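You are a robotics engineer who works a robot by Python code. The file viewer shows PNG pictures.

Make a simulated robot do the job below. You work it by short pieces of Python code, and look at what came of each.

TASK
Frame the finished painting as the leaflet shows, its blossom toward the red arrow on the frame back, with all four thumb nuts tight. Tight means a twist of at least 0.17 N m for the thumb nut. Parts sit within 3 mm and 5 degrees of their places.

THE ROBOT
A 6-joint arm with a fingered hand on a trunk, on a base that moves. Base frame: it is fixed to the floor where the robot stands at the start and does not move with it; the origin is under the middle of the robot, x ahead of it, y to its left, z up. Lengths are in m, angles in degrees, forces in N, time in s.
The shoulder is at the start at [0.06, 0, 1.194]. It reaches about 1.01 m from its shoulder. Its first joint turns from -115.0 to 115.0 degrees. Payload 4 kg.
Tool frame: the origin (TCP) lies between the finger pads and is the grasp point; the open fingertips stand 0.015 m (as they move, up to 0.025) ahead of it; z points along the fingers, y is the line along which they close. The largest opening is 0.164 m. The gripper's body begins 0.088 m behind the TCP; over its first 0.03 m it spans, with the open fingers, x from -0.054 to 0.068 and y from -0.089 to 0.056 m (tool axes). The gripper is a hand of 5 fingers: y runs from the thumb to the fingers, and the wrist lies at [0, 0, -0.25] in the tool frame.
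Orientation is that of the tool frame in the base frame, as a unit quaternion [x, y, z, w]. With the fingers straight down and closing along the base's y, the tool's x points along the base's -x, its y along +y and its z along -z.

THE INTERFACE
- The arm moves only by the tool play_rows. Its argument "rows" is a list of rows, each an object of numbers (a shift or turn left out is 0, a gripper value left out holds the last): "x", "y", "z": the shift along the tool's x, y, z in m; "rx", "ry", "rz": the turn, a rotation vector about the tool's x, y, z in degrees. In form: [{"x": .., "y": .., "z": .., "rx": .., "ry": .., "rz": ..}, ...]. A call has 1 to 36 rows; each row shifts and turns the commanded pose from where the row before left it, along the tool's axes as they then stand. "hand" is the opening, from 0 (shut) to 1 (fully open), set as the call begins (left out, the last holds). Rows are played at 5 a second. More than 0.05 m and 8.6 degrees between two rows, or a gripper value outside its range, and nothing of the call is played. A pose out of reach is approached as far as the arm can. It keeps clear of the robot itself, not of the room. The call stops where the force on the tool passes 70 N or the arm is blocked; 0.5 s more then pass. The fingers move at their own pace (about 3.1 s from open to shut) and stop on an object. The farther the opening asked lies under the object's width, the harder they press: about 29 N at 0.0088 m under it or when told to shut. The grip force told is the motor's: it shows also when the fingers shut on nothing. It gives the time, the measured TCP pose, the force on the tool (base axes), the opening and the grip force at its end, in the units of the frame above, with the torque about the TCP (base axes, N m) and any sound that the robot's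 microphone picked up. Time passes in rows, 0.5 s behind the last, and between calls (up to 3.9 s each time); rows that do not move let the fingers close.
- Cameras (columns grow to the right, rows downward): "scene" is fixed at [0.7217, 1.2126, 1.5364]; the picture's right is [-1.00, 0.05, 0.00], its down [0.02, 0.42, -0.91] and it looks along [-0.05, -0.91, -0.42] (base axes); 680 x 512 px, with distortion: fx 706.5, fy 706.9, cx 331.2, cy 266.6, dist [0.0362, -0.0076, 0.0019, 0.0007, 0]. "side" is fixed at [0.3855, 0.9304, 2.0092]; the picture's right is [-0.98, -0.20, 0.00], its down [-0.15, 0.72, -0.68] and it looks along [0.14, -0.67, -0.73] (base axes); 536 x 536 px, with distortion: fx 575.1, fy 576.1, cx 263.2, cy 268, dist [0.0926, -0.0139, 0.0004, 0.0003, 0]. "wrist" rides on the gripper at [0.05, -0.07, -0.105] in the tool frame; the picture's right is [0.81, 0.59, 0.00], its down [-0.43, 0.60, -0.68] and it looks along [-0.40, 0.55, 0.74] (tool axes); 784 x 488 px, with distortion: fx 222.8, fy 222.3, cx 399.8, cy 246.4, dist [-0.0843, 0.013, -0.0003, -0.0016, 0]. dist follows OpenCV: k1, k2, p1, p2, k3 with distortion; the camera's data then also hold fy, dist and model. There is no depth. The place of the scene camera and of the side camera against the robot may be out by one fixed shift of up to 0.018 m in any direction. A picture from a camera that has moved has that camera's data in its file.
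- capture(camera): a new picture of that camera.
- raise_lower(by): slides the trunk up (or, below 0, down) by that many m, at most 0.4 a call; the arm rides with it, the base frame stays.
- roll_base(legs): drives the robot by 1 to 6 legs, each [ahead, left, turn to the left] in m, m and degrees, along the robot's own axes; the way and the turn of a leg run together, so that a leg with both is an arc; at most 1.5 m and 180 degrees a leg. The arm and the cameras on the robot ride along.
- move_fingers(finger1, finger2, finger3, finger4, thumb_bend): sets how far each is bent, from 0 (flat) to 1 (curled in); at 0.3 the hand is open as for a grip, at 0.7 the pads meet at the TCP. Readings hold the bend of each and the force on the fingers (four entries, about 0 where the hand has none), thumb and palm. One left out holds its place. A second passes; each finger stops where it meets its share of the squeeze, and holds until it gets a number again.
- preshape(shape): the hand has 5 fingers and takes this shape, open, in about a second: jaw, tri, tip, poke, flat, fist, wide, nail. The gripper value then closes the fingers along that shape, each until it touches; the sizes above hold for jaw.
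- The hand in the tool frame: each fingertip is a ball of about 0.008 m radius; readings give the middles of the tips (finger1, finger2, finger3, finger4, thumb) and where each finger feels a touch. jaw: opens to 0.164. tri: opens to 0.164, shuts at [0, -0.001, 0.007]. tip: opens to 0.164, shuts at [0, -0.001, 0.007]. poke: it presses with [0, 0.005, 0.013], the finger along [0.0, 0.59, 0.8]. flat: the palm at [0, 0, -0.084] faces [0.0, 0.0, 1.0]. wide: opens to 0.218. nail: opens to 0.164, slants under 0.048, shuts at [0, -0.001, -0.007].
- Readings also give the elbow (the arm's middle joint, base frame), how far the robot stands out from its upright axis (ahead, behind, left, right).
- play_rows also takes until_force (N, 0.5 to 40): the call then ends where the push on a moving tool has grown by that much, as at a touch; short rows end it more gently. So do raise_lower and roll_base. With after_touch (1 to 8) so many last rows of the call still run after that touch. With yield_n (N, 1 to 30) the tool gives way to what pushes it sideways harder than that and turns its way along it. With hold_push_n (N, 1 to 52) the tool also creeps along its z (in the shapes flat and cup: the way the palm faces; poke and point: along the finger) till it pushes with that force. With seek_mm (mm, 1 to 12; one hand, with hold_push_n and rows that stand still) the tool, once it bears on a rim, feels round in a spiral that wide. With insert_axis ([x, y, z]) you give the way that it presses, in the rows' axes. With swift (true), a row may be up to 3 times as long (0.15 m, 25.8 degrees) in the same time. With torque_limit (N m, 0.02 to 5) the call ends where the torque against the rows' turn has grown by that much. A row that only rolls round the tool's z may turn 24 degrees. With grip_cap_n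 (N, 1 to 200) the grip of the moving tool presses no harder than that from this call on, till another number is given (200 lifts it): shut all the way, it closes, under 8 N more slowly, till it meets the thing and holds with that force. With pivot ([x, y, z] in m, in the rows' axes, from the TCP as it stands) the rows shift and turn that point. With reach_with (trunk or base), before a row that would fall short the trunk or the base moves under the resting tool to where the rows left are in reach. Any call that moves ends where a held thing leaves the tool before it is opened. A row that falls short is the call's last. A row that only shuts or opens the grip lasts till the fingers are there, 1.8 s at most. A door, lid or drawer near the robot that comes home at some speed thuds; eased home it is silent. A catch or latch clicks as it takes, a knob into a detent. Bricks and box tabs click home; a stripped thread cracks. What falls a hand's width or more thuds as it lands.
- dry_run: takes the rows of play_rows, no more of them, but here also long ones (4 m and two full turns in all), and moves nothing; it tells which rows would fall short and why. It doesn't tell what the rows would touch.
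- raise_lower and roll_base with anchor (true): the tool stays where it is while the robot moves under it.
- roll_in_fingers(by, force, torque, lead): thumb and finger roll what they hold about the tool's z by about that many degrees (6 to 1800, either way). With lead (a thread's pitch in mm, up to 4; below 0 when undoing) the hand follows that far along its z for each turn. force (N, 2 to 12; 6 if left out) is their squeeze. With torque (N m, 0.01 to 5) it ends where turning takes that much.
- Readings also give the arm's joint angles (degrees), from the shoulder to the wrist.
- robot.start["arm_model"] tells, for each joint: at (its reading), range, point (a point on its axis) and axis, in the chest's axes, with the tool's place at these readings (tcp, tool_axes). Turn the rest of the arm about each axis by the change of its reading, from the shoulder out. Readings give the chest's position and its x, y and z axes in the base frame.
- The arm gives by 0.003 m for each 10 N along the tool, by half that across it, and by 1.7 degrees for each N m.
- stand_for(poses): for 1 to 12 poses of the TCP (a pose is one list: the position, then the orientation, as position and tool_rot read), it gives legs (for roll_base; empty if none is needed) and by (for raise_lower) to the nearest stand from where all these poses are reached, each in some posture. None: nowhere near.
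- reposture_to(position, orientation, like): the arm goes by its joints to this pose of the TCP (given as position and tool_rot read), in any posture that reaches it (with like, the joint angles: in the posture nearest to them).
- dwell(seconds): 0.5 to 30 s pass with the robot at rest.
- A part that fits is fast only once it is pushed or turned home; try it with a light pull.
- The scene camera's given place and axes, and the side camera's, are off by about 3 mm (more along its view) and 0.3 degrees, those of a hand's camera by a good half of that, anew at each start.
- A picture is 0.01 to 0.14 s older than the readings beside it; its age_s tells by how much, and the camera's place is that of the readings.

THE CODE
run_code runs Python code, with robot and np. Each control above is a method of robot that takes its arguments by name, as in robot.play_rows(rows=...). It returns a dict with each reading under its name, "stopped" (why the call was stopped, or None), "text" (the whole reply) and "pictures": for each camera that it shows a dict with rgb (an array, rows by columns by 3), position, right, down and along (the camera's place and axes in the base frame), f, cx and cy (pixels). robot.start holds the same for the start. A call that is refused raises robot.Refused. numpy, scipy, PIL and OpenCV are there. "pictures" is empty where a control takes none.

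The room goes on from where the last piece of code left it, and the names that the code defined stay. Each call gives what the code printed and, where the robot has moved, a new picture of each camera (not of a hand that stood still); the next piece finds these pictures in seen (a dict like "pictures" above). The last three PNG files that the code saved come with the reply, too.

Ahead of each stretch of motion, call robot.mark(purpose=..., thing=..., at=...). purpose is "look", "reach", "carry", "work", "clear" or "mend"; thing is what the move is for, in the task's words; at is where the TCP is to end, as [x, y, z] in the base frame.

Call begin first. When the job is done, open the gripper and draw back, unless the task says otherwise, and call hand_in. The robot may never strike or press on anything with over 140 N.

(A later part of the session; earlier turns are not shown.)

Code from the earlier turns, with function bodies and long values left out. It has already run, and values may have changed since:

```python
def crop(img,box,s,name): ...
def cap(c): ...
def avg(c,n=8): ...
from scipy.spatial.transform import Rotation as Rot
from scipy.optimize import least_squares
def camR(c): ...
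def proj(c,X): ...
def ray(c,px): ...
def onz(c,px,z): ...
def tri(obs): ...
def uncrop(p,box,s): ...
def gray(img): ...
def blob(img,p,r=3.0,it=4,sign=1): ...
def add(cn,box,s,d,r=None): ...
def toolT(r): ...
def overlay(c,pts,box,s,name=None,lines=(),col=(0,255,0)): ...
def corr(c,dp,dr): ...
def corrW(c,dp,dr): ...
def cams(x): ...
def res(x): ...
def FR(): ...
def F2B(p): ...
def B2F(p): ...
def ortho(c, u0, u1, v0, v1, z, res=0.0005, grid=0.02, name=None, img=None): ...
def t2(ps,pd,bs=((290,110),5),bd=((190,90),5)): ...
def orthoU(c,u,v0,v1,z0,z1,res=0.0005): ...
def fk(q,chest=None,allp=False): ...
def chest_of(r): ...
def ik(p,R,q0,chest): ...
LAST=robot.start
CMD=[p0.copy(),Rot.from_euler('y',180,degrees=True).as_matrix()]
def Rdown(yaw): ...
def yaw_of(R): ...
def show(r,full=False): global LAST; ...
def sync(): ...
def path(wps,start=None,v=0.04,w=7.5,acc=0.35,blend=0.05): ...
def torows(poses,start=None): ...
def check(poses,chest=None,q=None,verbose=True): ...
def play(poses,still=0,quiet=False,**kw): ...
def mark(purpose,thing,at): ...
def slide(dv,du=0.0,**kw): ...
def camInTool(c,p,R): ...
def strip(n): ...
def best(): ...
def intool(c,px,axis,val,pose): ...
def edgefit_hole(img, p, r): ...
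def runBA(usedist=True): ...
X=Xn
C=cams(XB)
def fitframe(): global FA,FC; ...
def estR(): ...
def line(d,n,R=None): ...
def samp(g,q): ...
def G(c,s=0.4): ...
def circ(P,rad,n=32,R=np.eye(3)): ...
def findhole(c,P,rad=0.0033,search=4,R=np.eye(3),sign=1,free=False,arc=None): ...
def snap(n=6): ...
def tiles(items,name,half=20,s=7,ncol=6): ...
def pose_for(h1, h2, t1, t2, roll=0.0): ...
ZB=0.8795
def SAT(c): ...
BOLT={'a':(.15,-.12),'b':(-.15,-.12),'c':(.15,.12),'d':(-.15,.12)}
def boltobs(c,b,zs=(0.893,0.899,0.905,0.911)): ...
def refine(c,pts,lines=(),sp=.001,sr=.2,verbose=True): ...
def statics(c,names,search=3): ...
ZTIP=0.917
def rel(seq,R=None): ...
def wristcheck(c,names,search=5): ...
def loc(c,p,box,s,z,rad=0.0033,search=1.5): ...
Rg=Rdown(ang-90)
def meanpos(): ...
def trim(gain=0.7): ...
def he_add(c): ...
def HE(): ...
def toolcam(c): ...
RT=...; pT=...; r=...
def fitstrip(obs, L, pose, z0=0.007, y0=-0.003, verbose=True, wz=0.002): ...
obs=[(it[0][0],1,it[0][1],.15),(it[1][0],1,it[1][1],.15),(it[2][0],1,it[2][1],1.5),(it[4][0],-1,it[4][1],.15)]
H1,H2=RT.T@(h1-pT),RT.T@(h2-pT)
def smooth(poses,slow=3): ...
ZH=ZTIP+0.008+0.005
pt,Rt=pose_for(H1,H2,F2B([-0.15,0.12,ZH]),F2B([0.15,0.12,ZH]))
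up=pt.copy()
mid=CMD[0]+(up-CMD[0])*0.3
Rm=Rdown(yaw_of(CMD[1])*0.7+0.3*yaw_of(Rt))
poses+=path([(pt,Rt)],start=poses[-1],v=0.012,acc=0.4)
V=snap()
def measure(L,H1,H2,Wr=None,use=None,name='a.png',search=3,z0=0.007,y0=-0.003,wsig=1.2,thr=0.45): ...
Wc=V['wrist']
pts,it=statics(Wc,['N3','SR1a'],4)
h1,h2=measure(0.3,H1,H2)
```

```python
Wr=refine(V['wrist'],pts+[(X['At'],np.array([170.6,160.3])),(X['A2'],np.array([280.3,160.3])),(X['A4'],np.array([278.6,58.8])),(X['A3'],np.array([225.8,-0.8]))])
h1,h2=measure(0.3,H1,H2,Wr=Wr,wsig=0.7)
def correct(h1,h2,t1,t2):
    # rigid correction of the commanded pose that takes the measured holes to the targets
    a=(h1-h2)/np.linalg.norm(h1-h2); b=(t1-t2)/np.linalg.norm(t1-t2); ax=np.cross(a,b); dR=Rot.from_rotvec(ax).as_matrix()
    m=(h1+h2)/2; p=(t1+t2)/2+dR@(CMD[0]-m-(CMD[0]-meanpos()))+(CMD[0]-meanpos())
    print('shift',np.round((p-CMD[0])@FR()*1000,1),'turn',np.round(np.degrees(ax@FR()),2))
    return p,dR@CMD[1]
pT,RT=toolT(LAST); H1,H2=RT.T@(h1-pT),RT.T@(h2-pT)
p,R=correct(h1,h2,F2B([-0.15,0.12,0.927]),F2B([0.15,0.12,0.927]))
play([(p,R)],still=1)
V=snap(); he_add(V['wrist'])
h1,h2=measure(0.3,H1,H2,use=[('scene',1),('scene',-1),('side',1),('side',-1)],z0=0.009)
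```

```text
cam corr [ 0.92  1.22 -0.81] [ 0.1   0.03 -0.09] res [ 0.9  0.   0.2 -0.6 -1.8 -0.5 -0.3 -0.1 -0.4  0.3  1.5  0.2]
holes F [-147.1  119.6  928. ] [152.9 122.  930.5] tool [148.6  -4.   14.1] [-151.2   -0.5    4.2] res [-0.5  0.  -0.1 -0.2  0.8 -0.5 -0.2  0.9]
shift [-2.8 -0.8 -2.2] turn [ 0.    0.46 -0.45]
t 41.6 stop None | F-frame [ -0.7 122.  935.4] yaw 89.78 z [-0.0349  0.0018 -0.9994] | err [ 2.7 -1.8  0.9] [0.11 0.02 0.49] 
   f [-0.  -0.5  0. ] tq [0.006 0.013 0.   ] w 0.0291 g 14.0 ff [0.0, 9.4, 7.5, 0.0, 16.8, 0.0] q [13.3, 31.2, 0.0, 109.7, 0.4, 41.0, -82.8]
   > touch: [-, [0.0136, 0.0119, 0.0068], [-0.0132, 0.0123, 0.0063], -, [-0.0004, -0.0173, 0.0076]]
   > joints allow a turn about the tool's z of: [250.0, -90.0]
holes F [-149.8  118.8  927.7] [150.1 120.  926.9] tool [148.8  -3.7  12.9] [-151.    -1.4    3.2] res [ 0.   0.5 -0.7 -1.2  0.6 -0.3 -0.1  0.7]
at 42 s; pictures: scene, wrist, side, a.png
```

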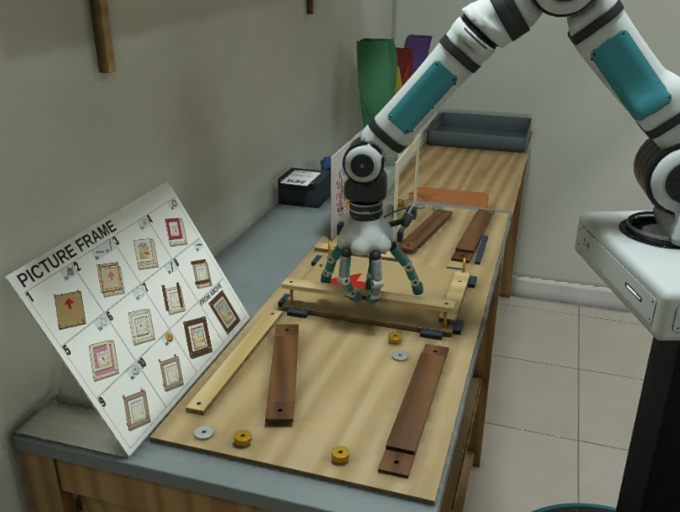

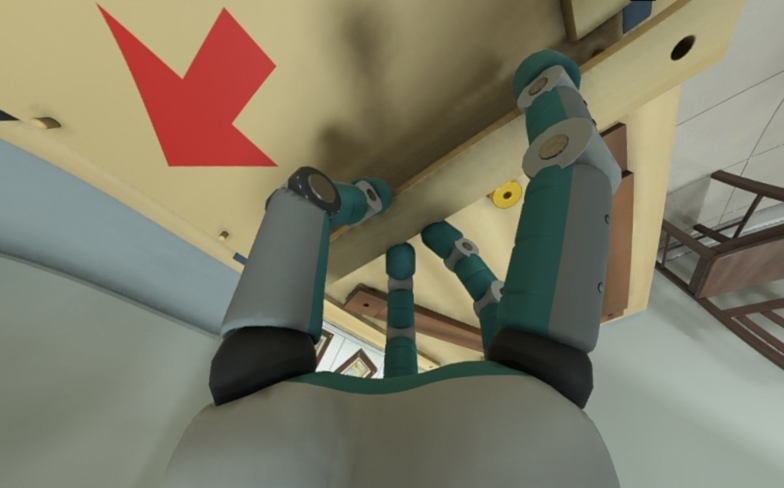

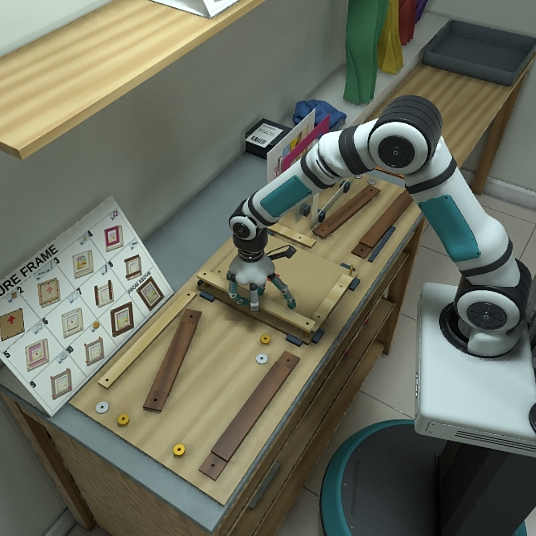

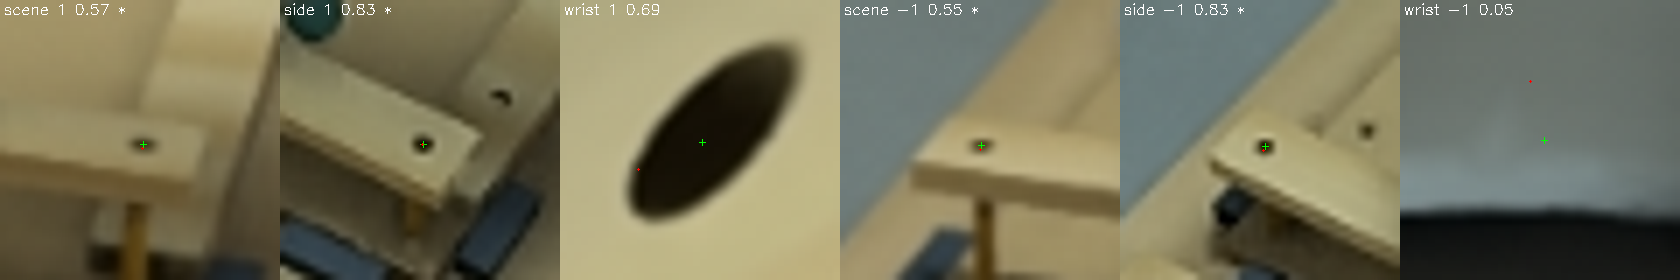

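```python
r=play(rel([(0,0.6,-1),(0,0.6,-3),(0,0.6,-5),(0,0.6,-7.5),(0,0.6,-10),(0,0.6,-12.5)]),until_force=3)
V=snap()
def ends(pts,name='a.png',half=22,s=7):
    it=[]
    for P in pts:
        for cn in ['scene','side','wrist']: it.append((V[cn],proj(V[cn],P),cn,[]))
    it=[i for i in it if -10<i[1][0]<800 and -10<i[1][1]<540]
    tiles(it,name,half=half,s=s,ncol=3)
ends([F2B([-.15,.12,ZTIP]),F2B([.15,.12,ZTIP])],half=28)
```

```text
t 43.3 stop stopped in row 6: the force on the tool changed by as much as was asked; the commanded pose now lies on the row's line, as far along as the tool got | F-frame [ -3.3 122.4 927.5] yaw 89.78 z [-0.0349  0.0018 -0.9994] | err [ 0.1 -2.   5.5] [0.11 0.02 0.49] 
   f [-0.6  0.6 -0.1] tq [ 0.003 -0.063  0.05 ] w 0.0293 g 14.2 ff [0.0, 9.1, 7.7, 0.0, 16.8, 0.0] q [13.1, 32.0, 0.0, 109.8, 0.4, 40.1, -82.7]
   > touch: [-, [0.0132, 0.0118, 0.0065], [-0.0125, 0.0122, 0.0062], -, [-0.0004, -0.018, 0.0068]]
   > joints allow a turn about the tool's z of: [250.0, -90.0]
   > stopped in row 6: the force on the tool changed by as much as was asked; the commanded pose now lies on the row's line, as far along as the tool got
at 43 s; pictures: scene, wrist, side, a.png
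```

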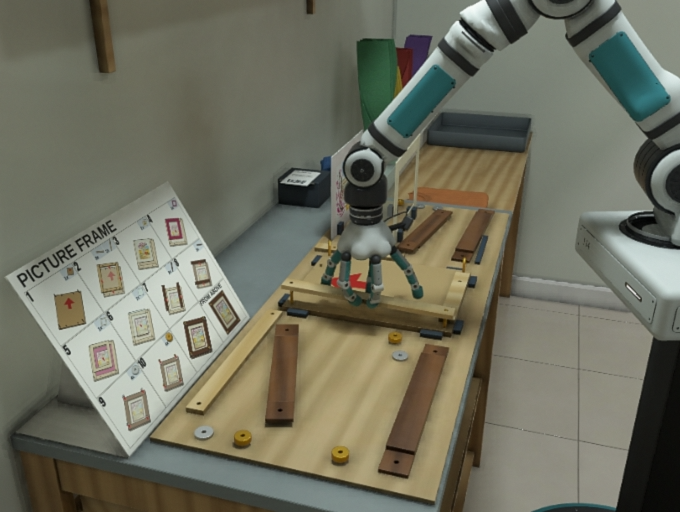

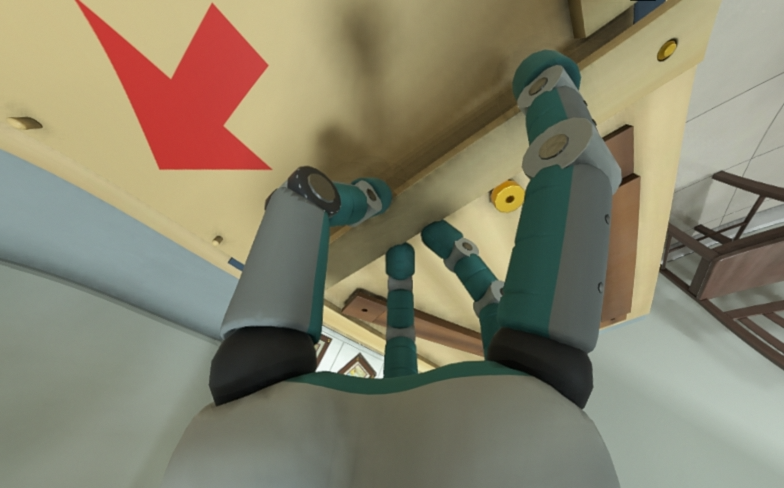

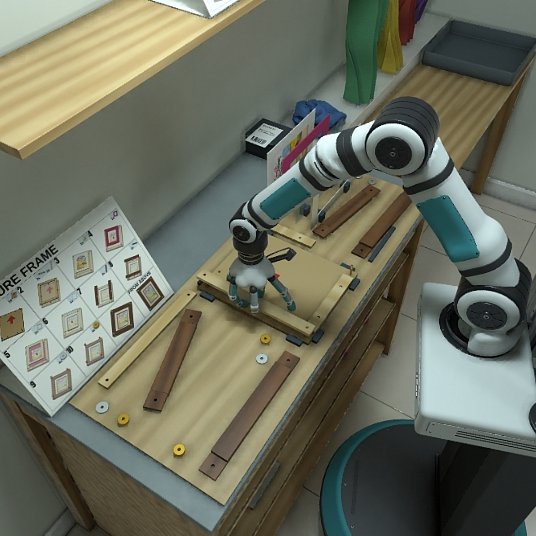

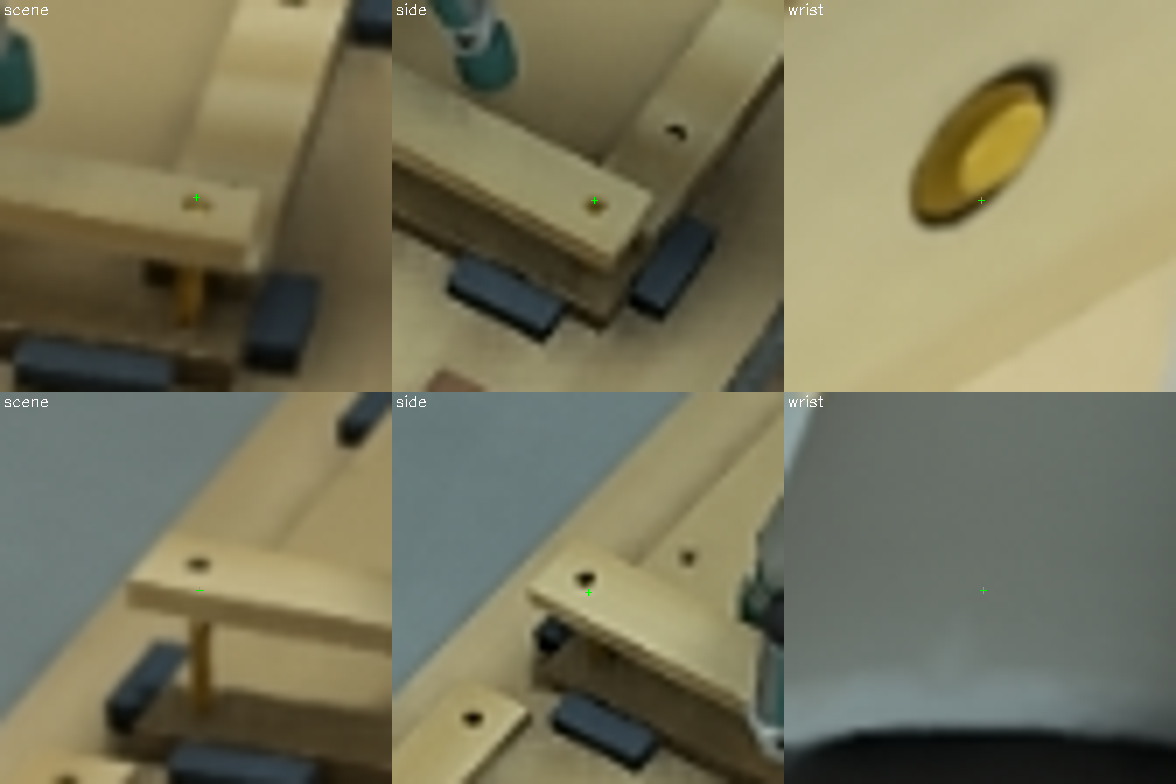

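```python
P=F2B([0.15,0.12,0.925]); ob=[]
for cn in ['scene','side']:
    q,s_,_=findhole(V[cn],P,search=3); ob.append((V[cn],q)); print(cn,q,s_,[np.round(B2F(onz(V[cn],q,z))*1000,1) for z in (0.924,0.925,0.926)])
Pp,e=tri(ob); print(B2F(Pp),e)
# bolt c from the start pictures, colour based
for cn in ['scene','side']:
    for b in 'abcd':
        ls=boltobs(C[cn],b,(0.886,0.892,0.898,0.904,0.910))
        print(cn,b,[round(float((l[1]-proj(C[cn],l[0]))@l[2]),2) for l in ls])
it=[(C[cn],proj(C[cn],F2B([*BOLT[b],ZTIP])),cn+b,[proj(C[cn],F2B([*BOLT[b],ZB]))]) for cn in ['scene','side'] for b in 'abcd']
tiles(it,'a.png',half=20,s=10,ncol=4)
```

```text
scene [290.9182 282.1115] 0.562932014465332 [array([150.8, 118.1, 924. ]), array([150.1, 119.9, 925. ]), array([149.3, 121.8, 926. ])]
side [204.2661 274.2113] 0.8395441770553589 [array([150.4, 119.8, 924. ]), array([149.8, 120.5, 925. ]), array([149.2, 121.2, 926. ])]
[0.1497 0.1207 0.9254] [array([0.04, 0.02]), array([-0.03, -0.02])]
scene a [-0.23, -0.09, -0.14]
scene b [0.01, 0.06, -0.09, 0.51, -0.15]
scene c [-0.14, 0.01, 0.06, 0.01, -0.25]
scene d [-0.01, -0.16, -0.12, -0.32, -0.37]
side a [0.25, 0.24, 0.19, 0.39, 1.64]
side b [-0.2, -0.0]
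side c [-0.16, -0.16, -0.12]
side d [-0.25, -0.1, -0.06, -0.06, -0.01]
at 43 s; pictures: a.png
```

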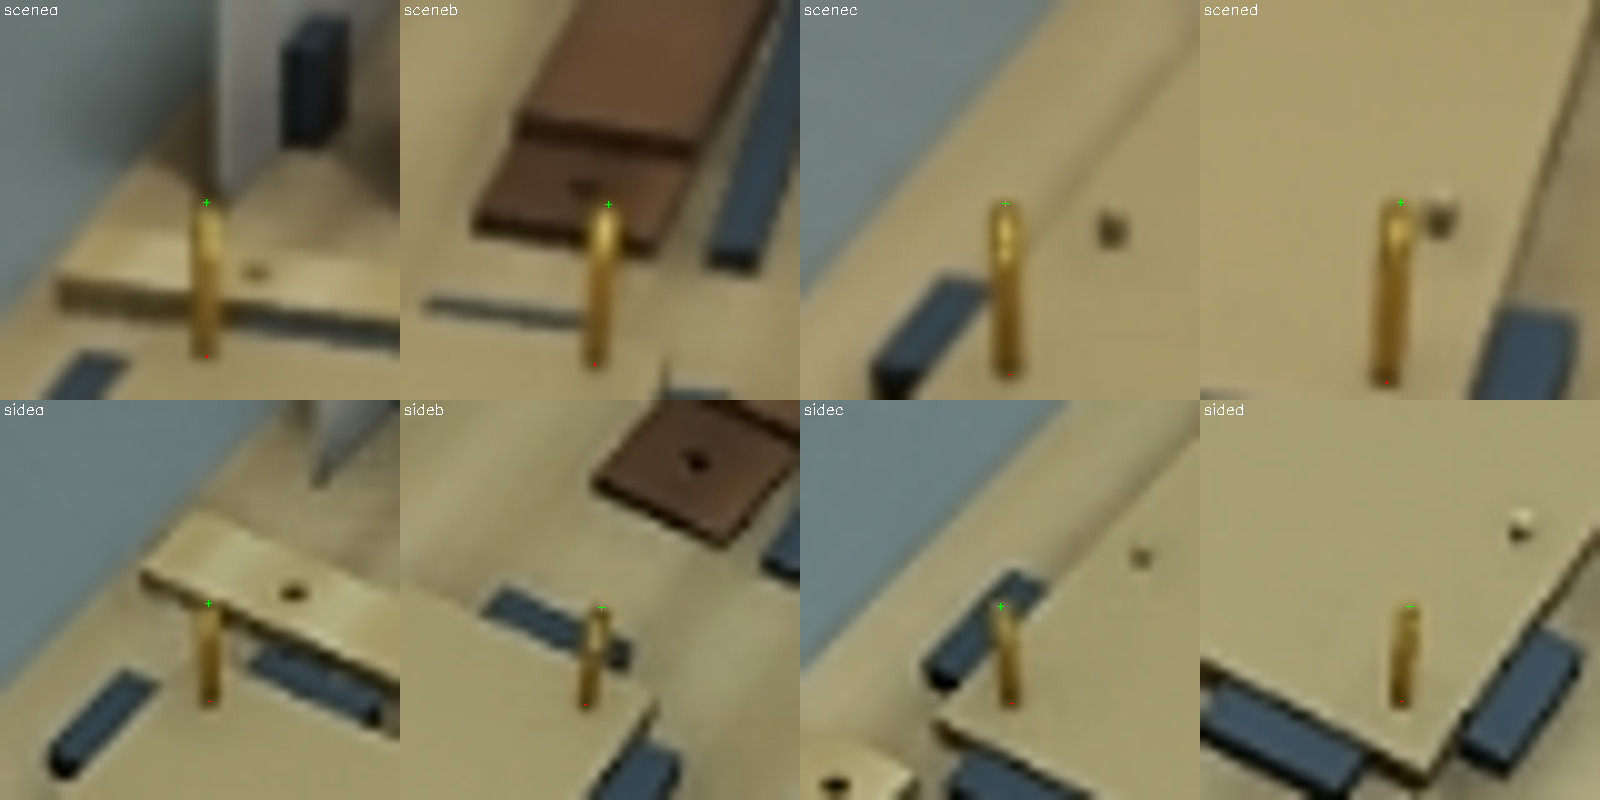

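```python
def relr(seq):
    p=CMD[0].copy(); R=CMD[1].copy()
    return [(p+FR()@np.array(d[:3])/1000,Rot.from_rotvec(FR()@np.radians(np.array(d[3:],float))).as_matrix()@R) for d in seq]
r=play(relr([(0.2,-0.3,-0.5,0,0,-0.1),(0.3,-0.6,-1.2,0,0,-0.2),(0.3,-0.8,-2,0,0,-0.3),(0.3,-0.8,-3,0,0,-0.3)]),still=1)
V=snap(); ends([F2B([-.15,.12,ZTIP]),F2B([.15,.12,ZTIP])],half=28)
def hole3(P,search=3):
    ob=[]
    for cn in ['scene','side']:
        q,s_,_=findhole(V[cn],P,search=search); ob.append((V[cn],q)); print(cn,'%.2f'%s_,end=' ')
    Pp,e=tri(ob); print(np.round(B2F(Pp)*1000,1),e); return Pp
hole3(F2B([0.15,0.12,0.923]));
```

```text
t 44.4 stop None | F-frame [ -2.5 120.3 924.4] yaw 89.32 z [-0.0342 -0.002  -0.9994] | err [ 0.5 -1.3 -0.1] [-0.23 -0.04 -0.17] 
   f [-0.4 -0.4  0.1] tq [-0.006 -0.013  0.   ] w 0.0291 g 13.7 ff [0.1, 9.7, 7.1, 0.1, 16.8, 0.0] q [13.3, 32.3, 0.0, 109.7, 0.4, 39.9, -82.3]
   > touch: [-, [0.0134, 0.0113, 0.0067], [-0.0136, 0.0123, 0.0064], -, [-0.0005, -0.0177, 0.0073]]
   > joints allow a turn about the tool's z of: [250.0, -90.0]
scene 0.45 side 0.63 [149.7 118.9 915.5] [array([-0.05, -0.03]), array([0.03, 0.02])]
at 44 s; pictures: scene, wrist, side, a.png
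```

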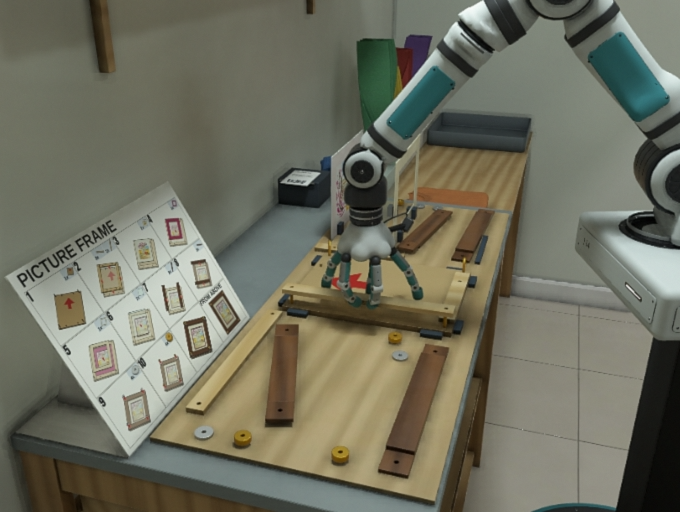

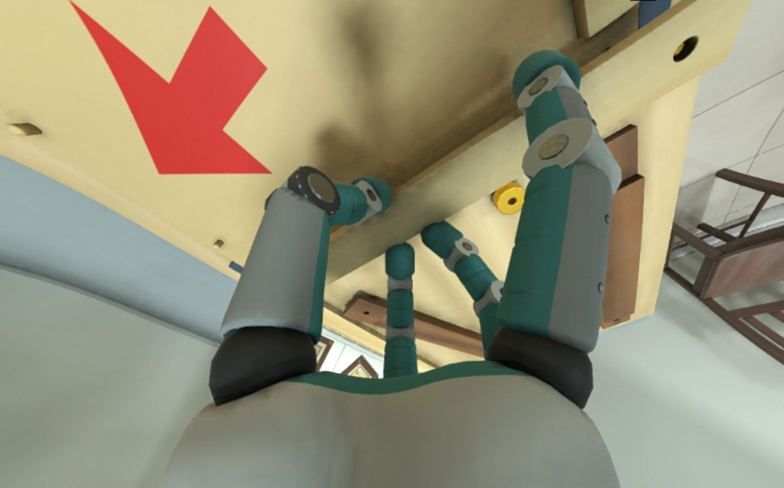

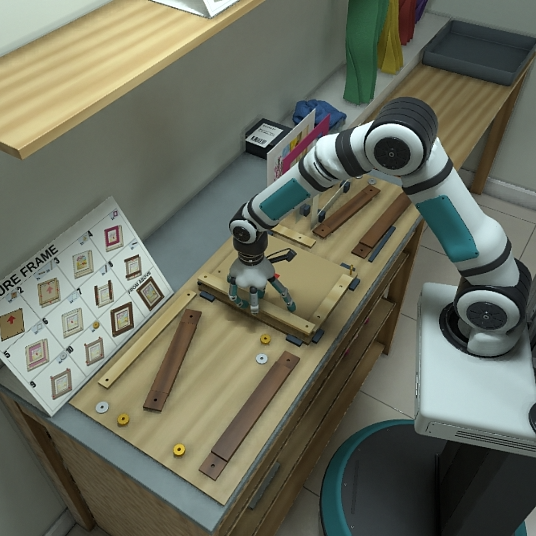

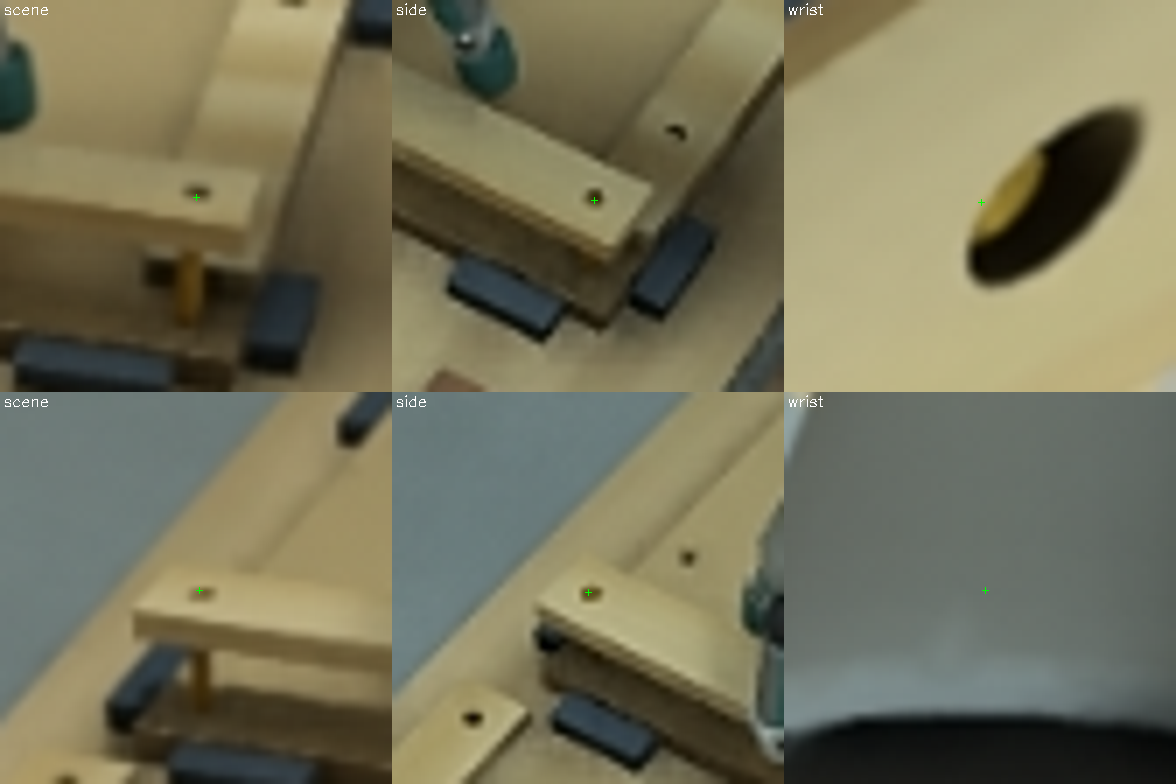

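```python
r=play(rel([(0,0.3,-z) for z in (3,8,13,18,22,25,28,30,32)]),until_force=5)
V=snap(); ends([F2B([-.15,.12,0.89]),F2B([.15,.12,0.89])],half=28)
```

```text
t 45.9 stop stopped in row 5: the force on the tool changed by as much as was asked; the commanded pose now lies on the row's line, as far along as the tool got | F-frame [ -1.6 122.7 911.9] yaw 89.32 z [-0.0365 -0.0004 -0.9993] | err [ 1.4  0.8 19.4] [-0.14  0.09 -0.17] 
   f [ 0.5 -1.9  0.6] tq [-0.006 -0.013  0.04 ] w 0.0295 g 13.7 ff [0.1, 9.6, 6.9, 0.0, 17.4, 0.0] q [13.1, 34.0, 0.0, 109.4, 0.4, 38.5, -82.2]
   > touch: [-, [0.0133, 0.0106, 0.0063], [-0.0141, 0.0115, 0.0071], -, [0.0002, -0.0181, 0.0074]]
   > joints allow a turn about the tool's z of: [250.0, -90.0]
   > stopped in row 5: the force on the tool changed by as much as was asked; the commanded pose now lies on the row's line, as far along as the tool got
at 46 s; pictures: scene, wrist, side, a.png
```

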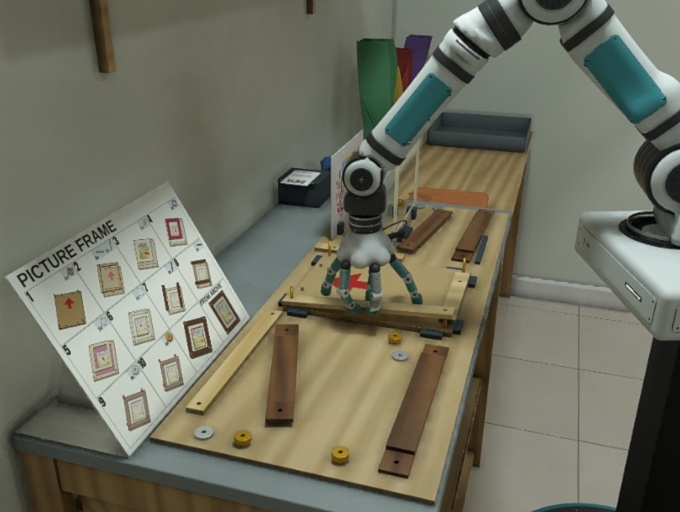

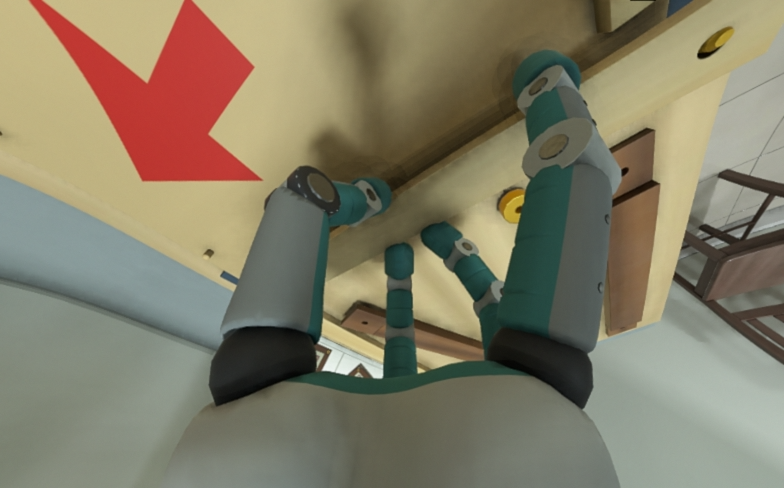

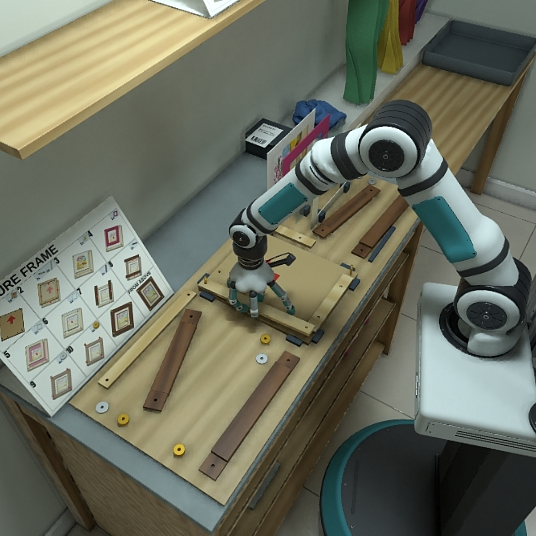

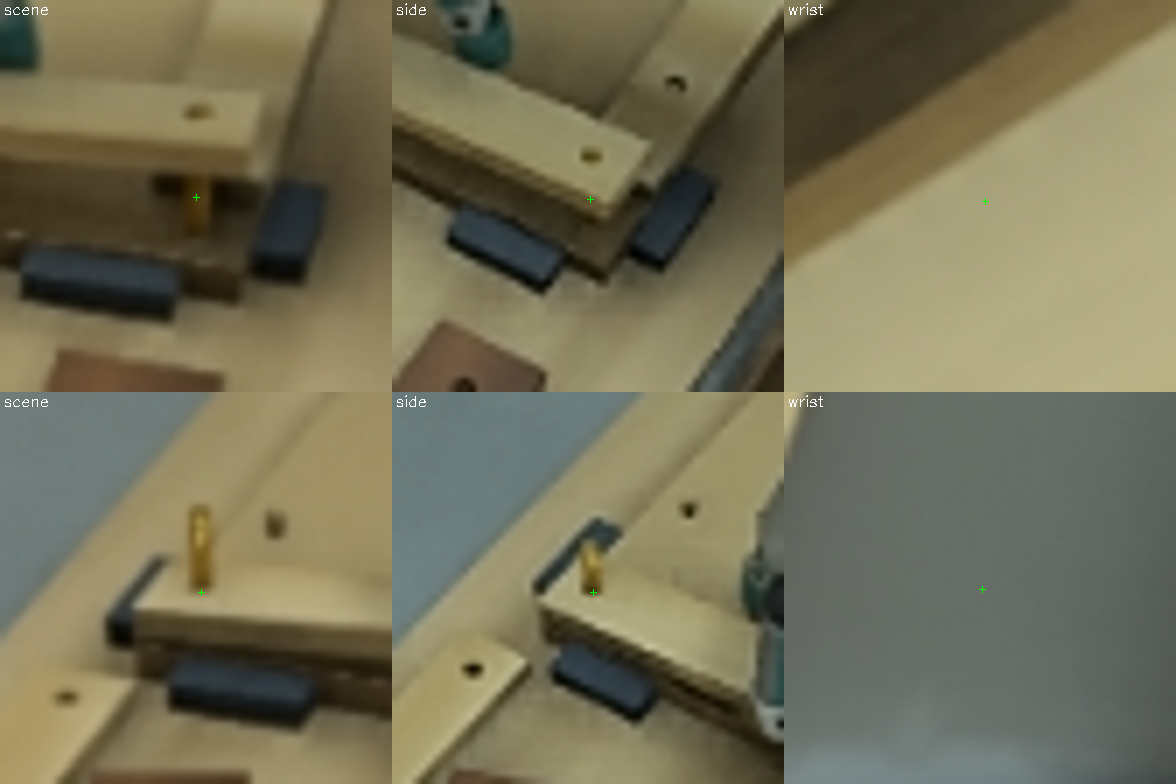

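```python
mark('mend','long spacer strip',F2B([-0.002,0.122,0.896]))
CMD[0]=CMD[0]+FR()@np.array([-0.001,-0.001,0])   # the commanded pose stayed on the row's line
r=play(relr([(0,-0.3,0,0,-1,0),(0,-0.5,-0.5,0,-2,0),(0,-0.5,-1.5,0,-3,0),(0,-0.5,-3,0,-4,0)]),until_force=6)
V=snap(); ends([F2B([-.15,.12,0.9]),F2B([.15,.12,0.9])],half=28)
```

```text
t 47.7 stop stopped in row 4: the force on the tool changed by as much as was asked; the commanded pose now lies on the row's line, as far along as the tool got | F-frame [ -1.6 122.2 911.9] yaw 89.31 z [ 0.0247 -0.0017 -0.9997] | err [1.  1.1 3. ] [-0.08  0.49 -0.  ] 
   f [0.4 2.2 1.4] tq [ 0.037  0.014 -0.01 ] w 0.0305 g 14.1 ff [0.0, 9.4, 7.7, 0.1, 15.4, 0.0] q [13.0, 32.4, 0.0, 112.5, -0.5, 33.6, -81.3]
   > touch: [-, [0.0131, 0.0118, 0.0057], [-0.0136, 0.0114, 0.0083], -, [0.0004, -0.0174, 0.0063]]
   > joints allow a turn about the tool's z of: [250.0, -90.0]
   > stopped in row 4: the force on the tool changed by as much as was asked; the commanded pose now lies on the row's line, as far along as the tool got
at 48 s; pictures: scene, wrist, side, a.png
```

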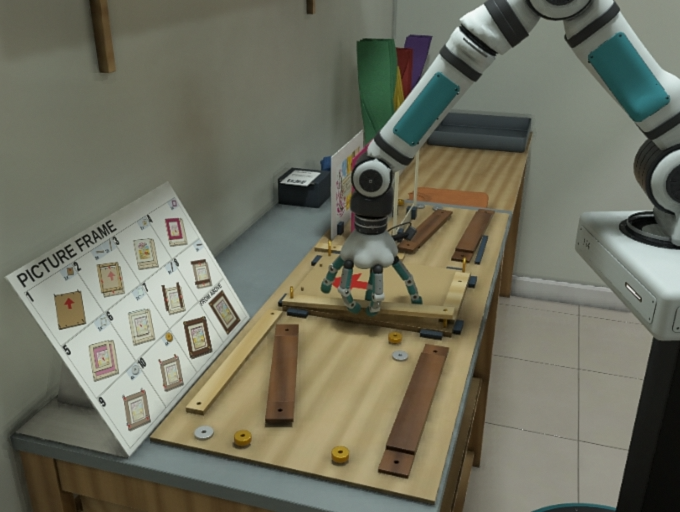

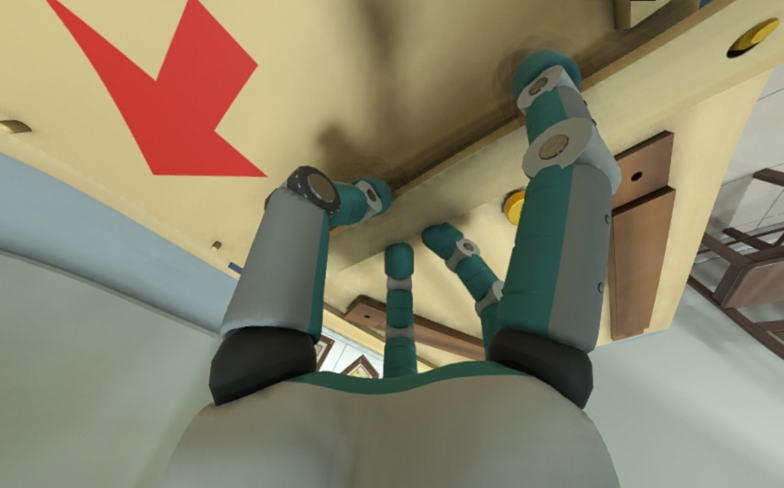

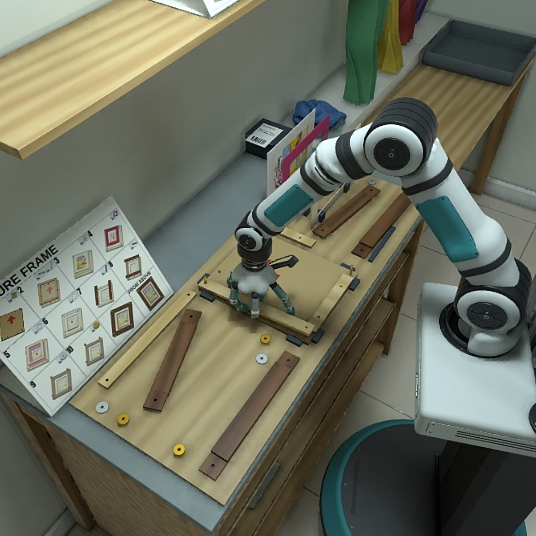

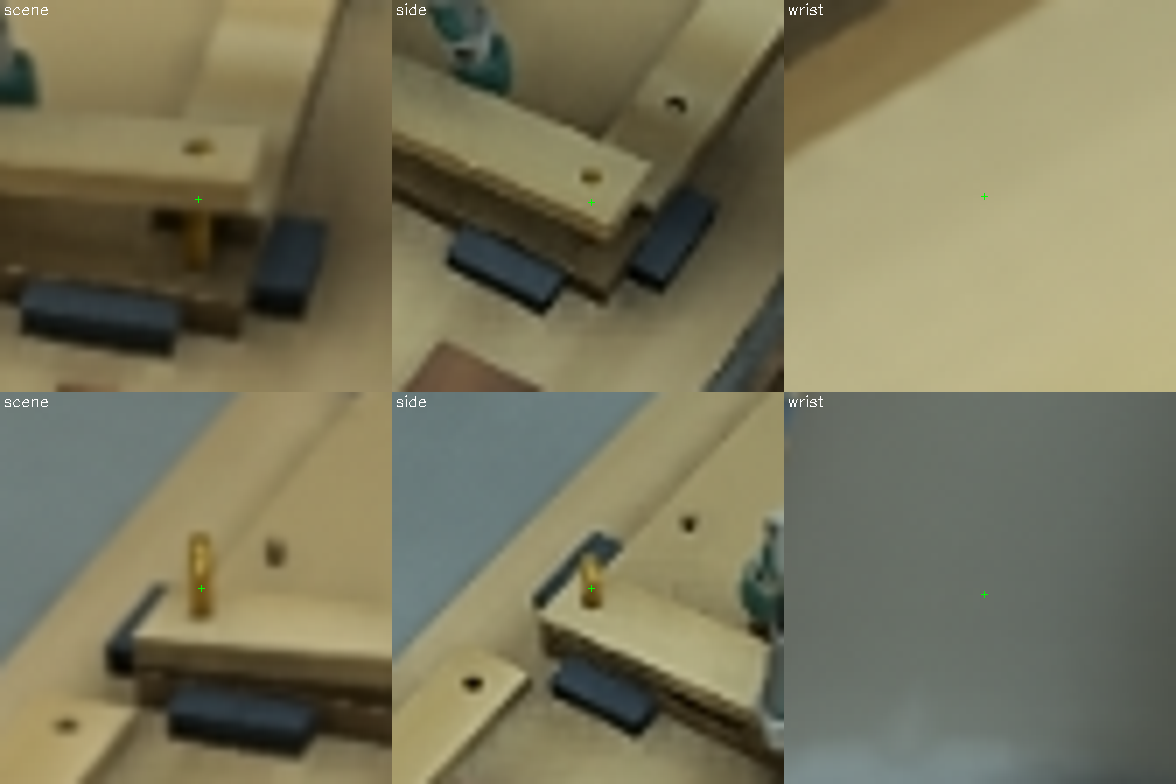

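```python
r=play(relr([(0,0,-z,0,min(1.4,0.25*z),0) for z in (2,4,6,8,10,12,14,16)]),until_force=15)
V=snap(); ends([F2B([-.15,.12,0.9]),F2B([.15,.12,0.9])],half=28)
```

```text
t 49.4 stop stopped in row 6: the force on the tool changed by as much as was asked; the commanded pose now lies on the row's line, as far along as the tool got | F-frame [ -0.7 122.5 908.7] yaw 89.09 z [-0.0039 -0.0007 -1.    ] | err [ 1.   0.3 12.8] [ 0.06  0.24 -0.23] 
   f [ 0.6 -0.6 -0.3] tq [ 0.016 -0.015 -0.07 ] w 0.0306 g 14.3 ff [0.0, 8.1, 7.1, 0.0, 15.7, 0.0] q [13.1, 33.6, 0.0, 110.9, 0.0, 35.6, -81.7]
   > touch: [-, [0.0132, 0.0121, 0.0058], [-0.0132, 0.0118, 0.0073], -, [0.0001, -0.0186, 0.0066]]
   > joints allow a turn about the tool's z of: [250.0, -90.0]
   > stopped in row 6: the force on the tool changed by as much as was asked; the commanded pose now lies on the row's line, as far along as the tool got
at 49 s; pictures: scene, wrist, side, a.png
```

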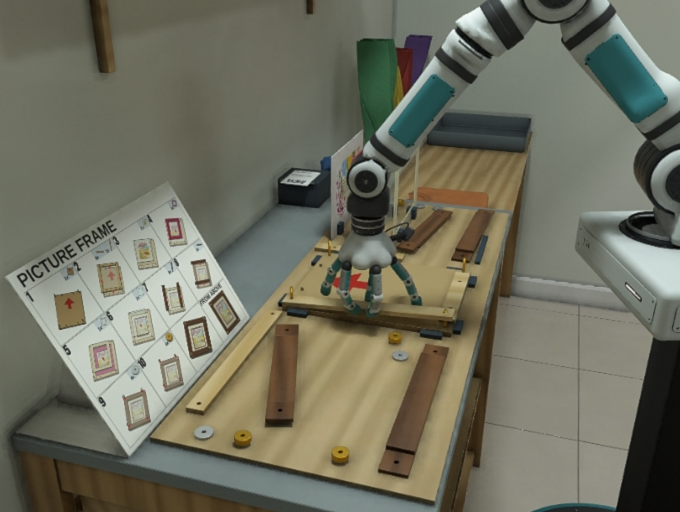

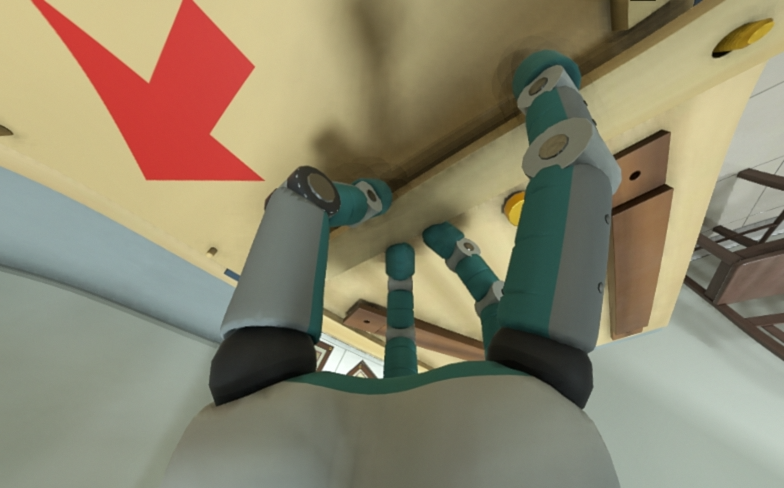

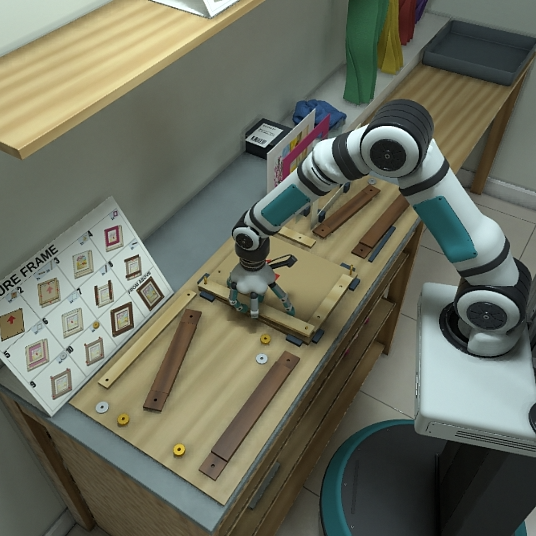

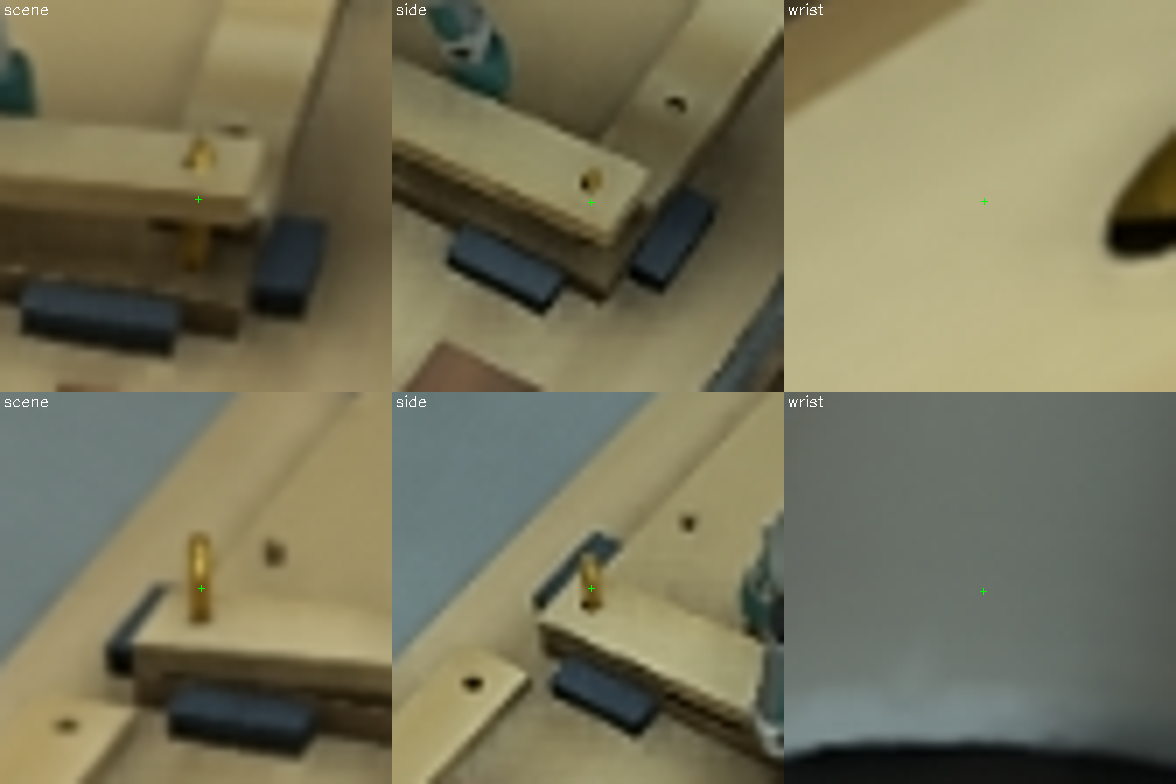

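```python
r=play(relr([(0,0,-z,0,0,0) for z in (2,4,6,8,10,12,14,15)]),until_force=28)
V=snap(); ends([F2B([-.15,.12,0.9]),F2B([.15,.12,0.9])],half=28)
```

```text
t 51.3 stop None | F-frame [ -1.8 122.1 896.5] yaw 89.20 z [-0.002  -0.0003 -1.    ] | err [-1.1 -0.4  2.8] [ 0.02 -0.11  0.11] 
   f [-1.   2.1  4.3] tq [ 0.014 -0.037 -0.06 ] w 0.0302 g 13.8 ff [0.1, 8.9, 8.5, 0.1, 17.6, 0.1] q [13.1, 35.0, 0.0, 110.9, 0.1, 34.1, -81.9]
   > touch: [-, [0.0138, 0.0125, 0.0069], [-0.0128, 0.012, 0.0059], -, [0.0002, -0.0186, 0.007]]
   > joints allow a turn about the tool's z of: [250.0, -90.0]
at 51 s; pictures: scene, wrist, side, a.png
```

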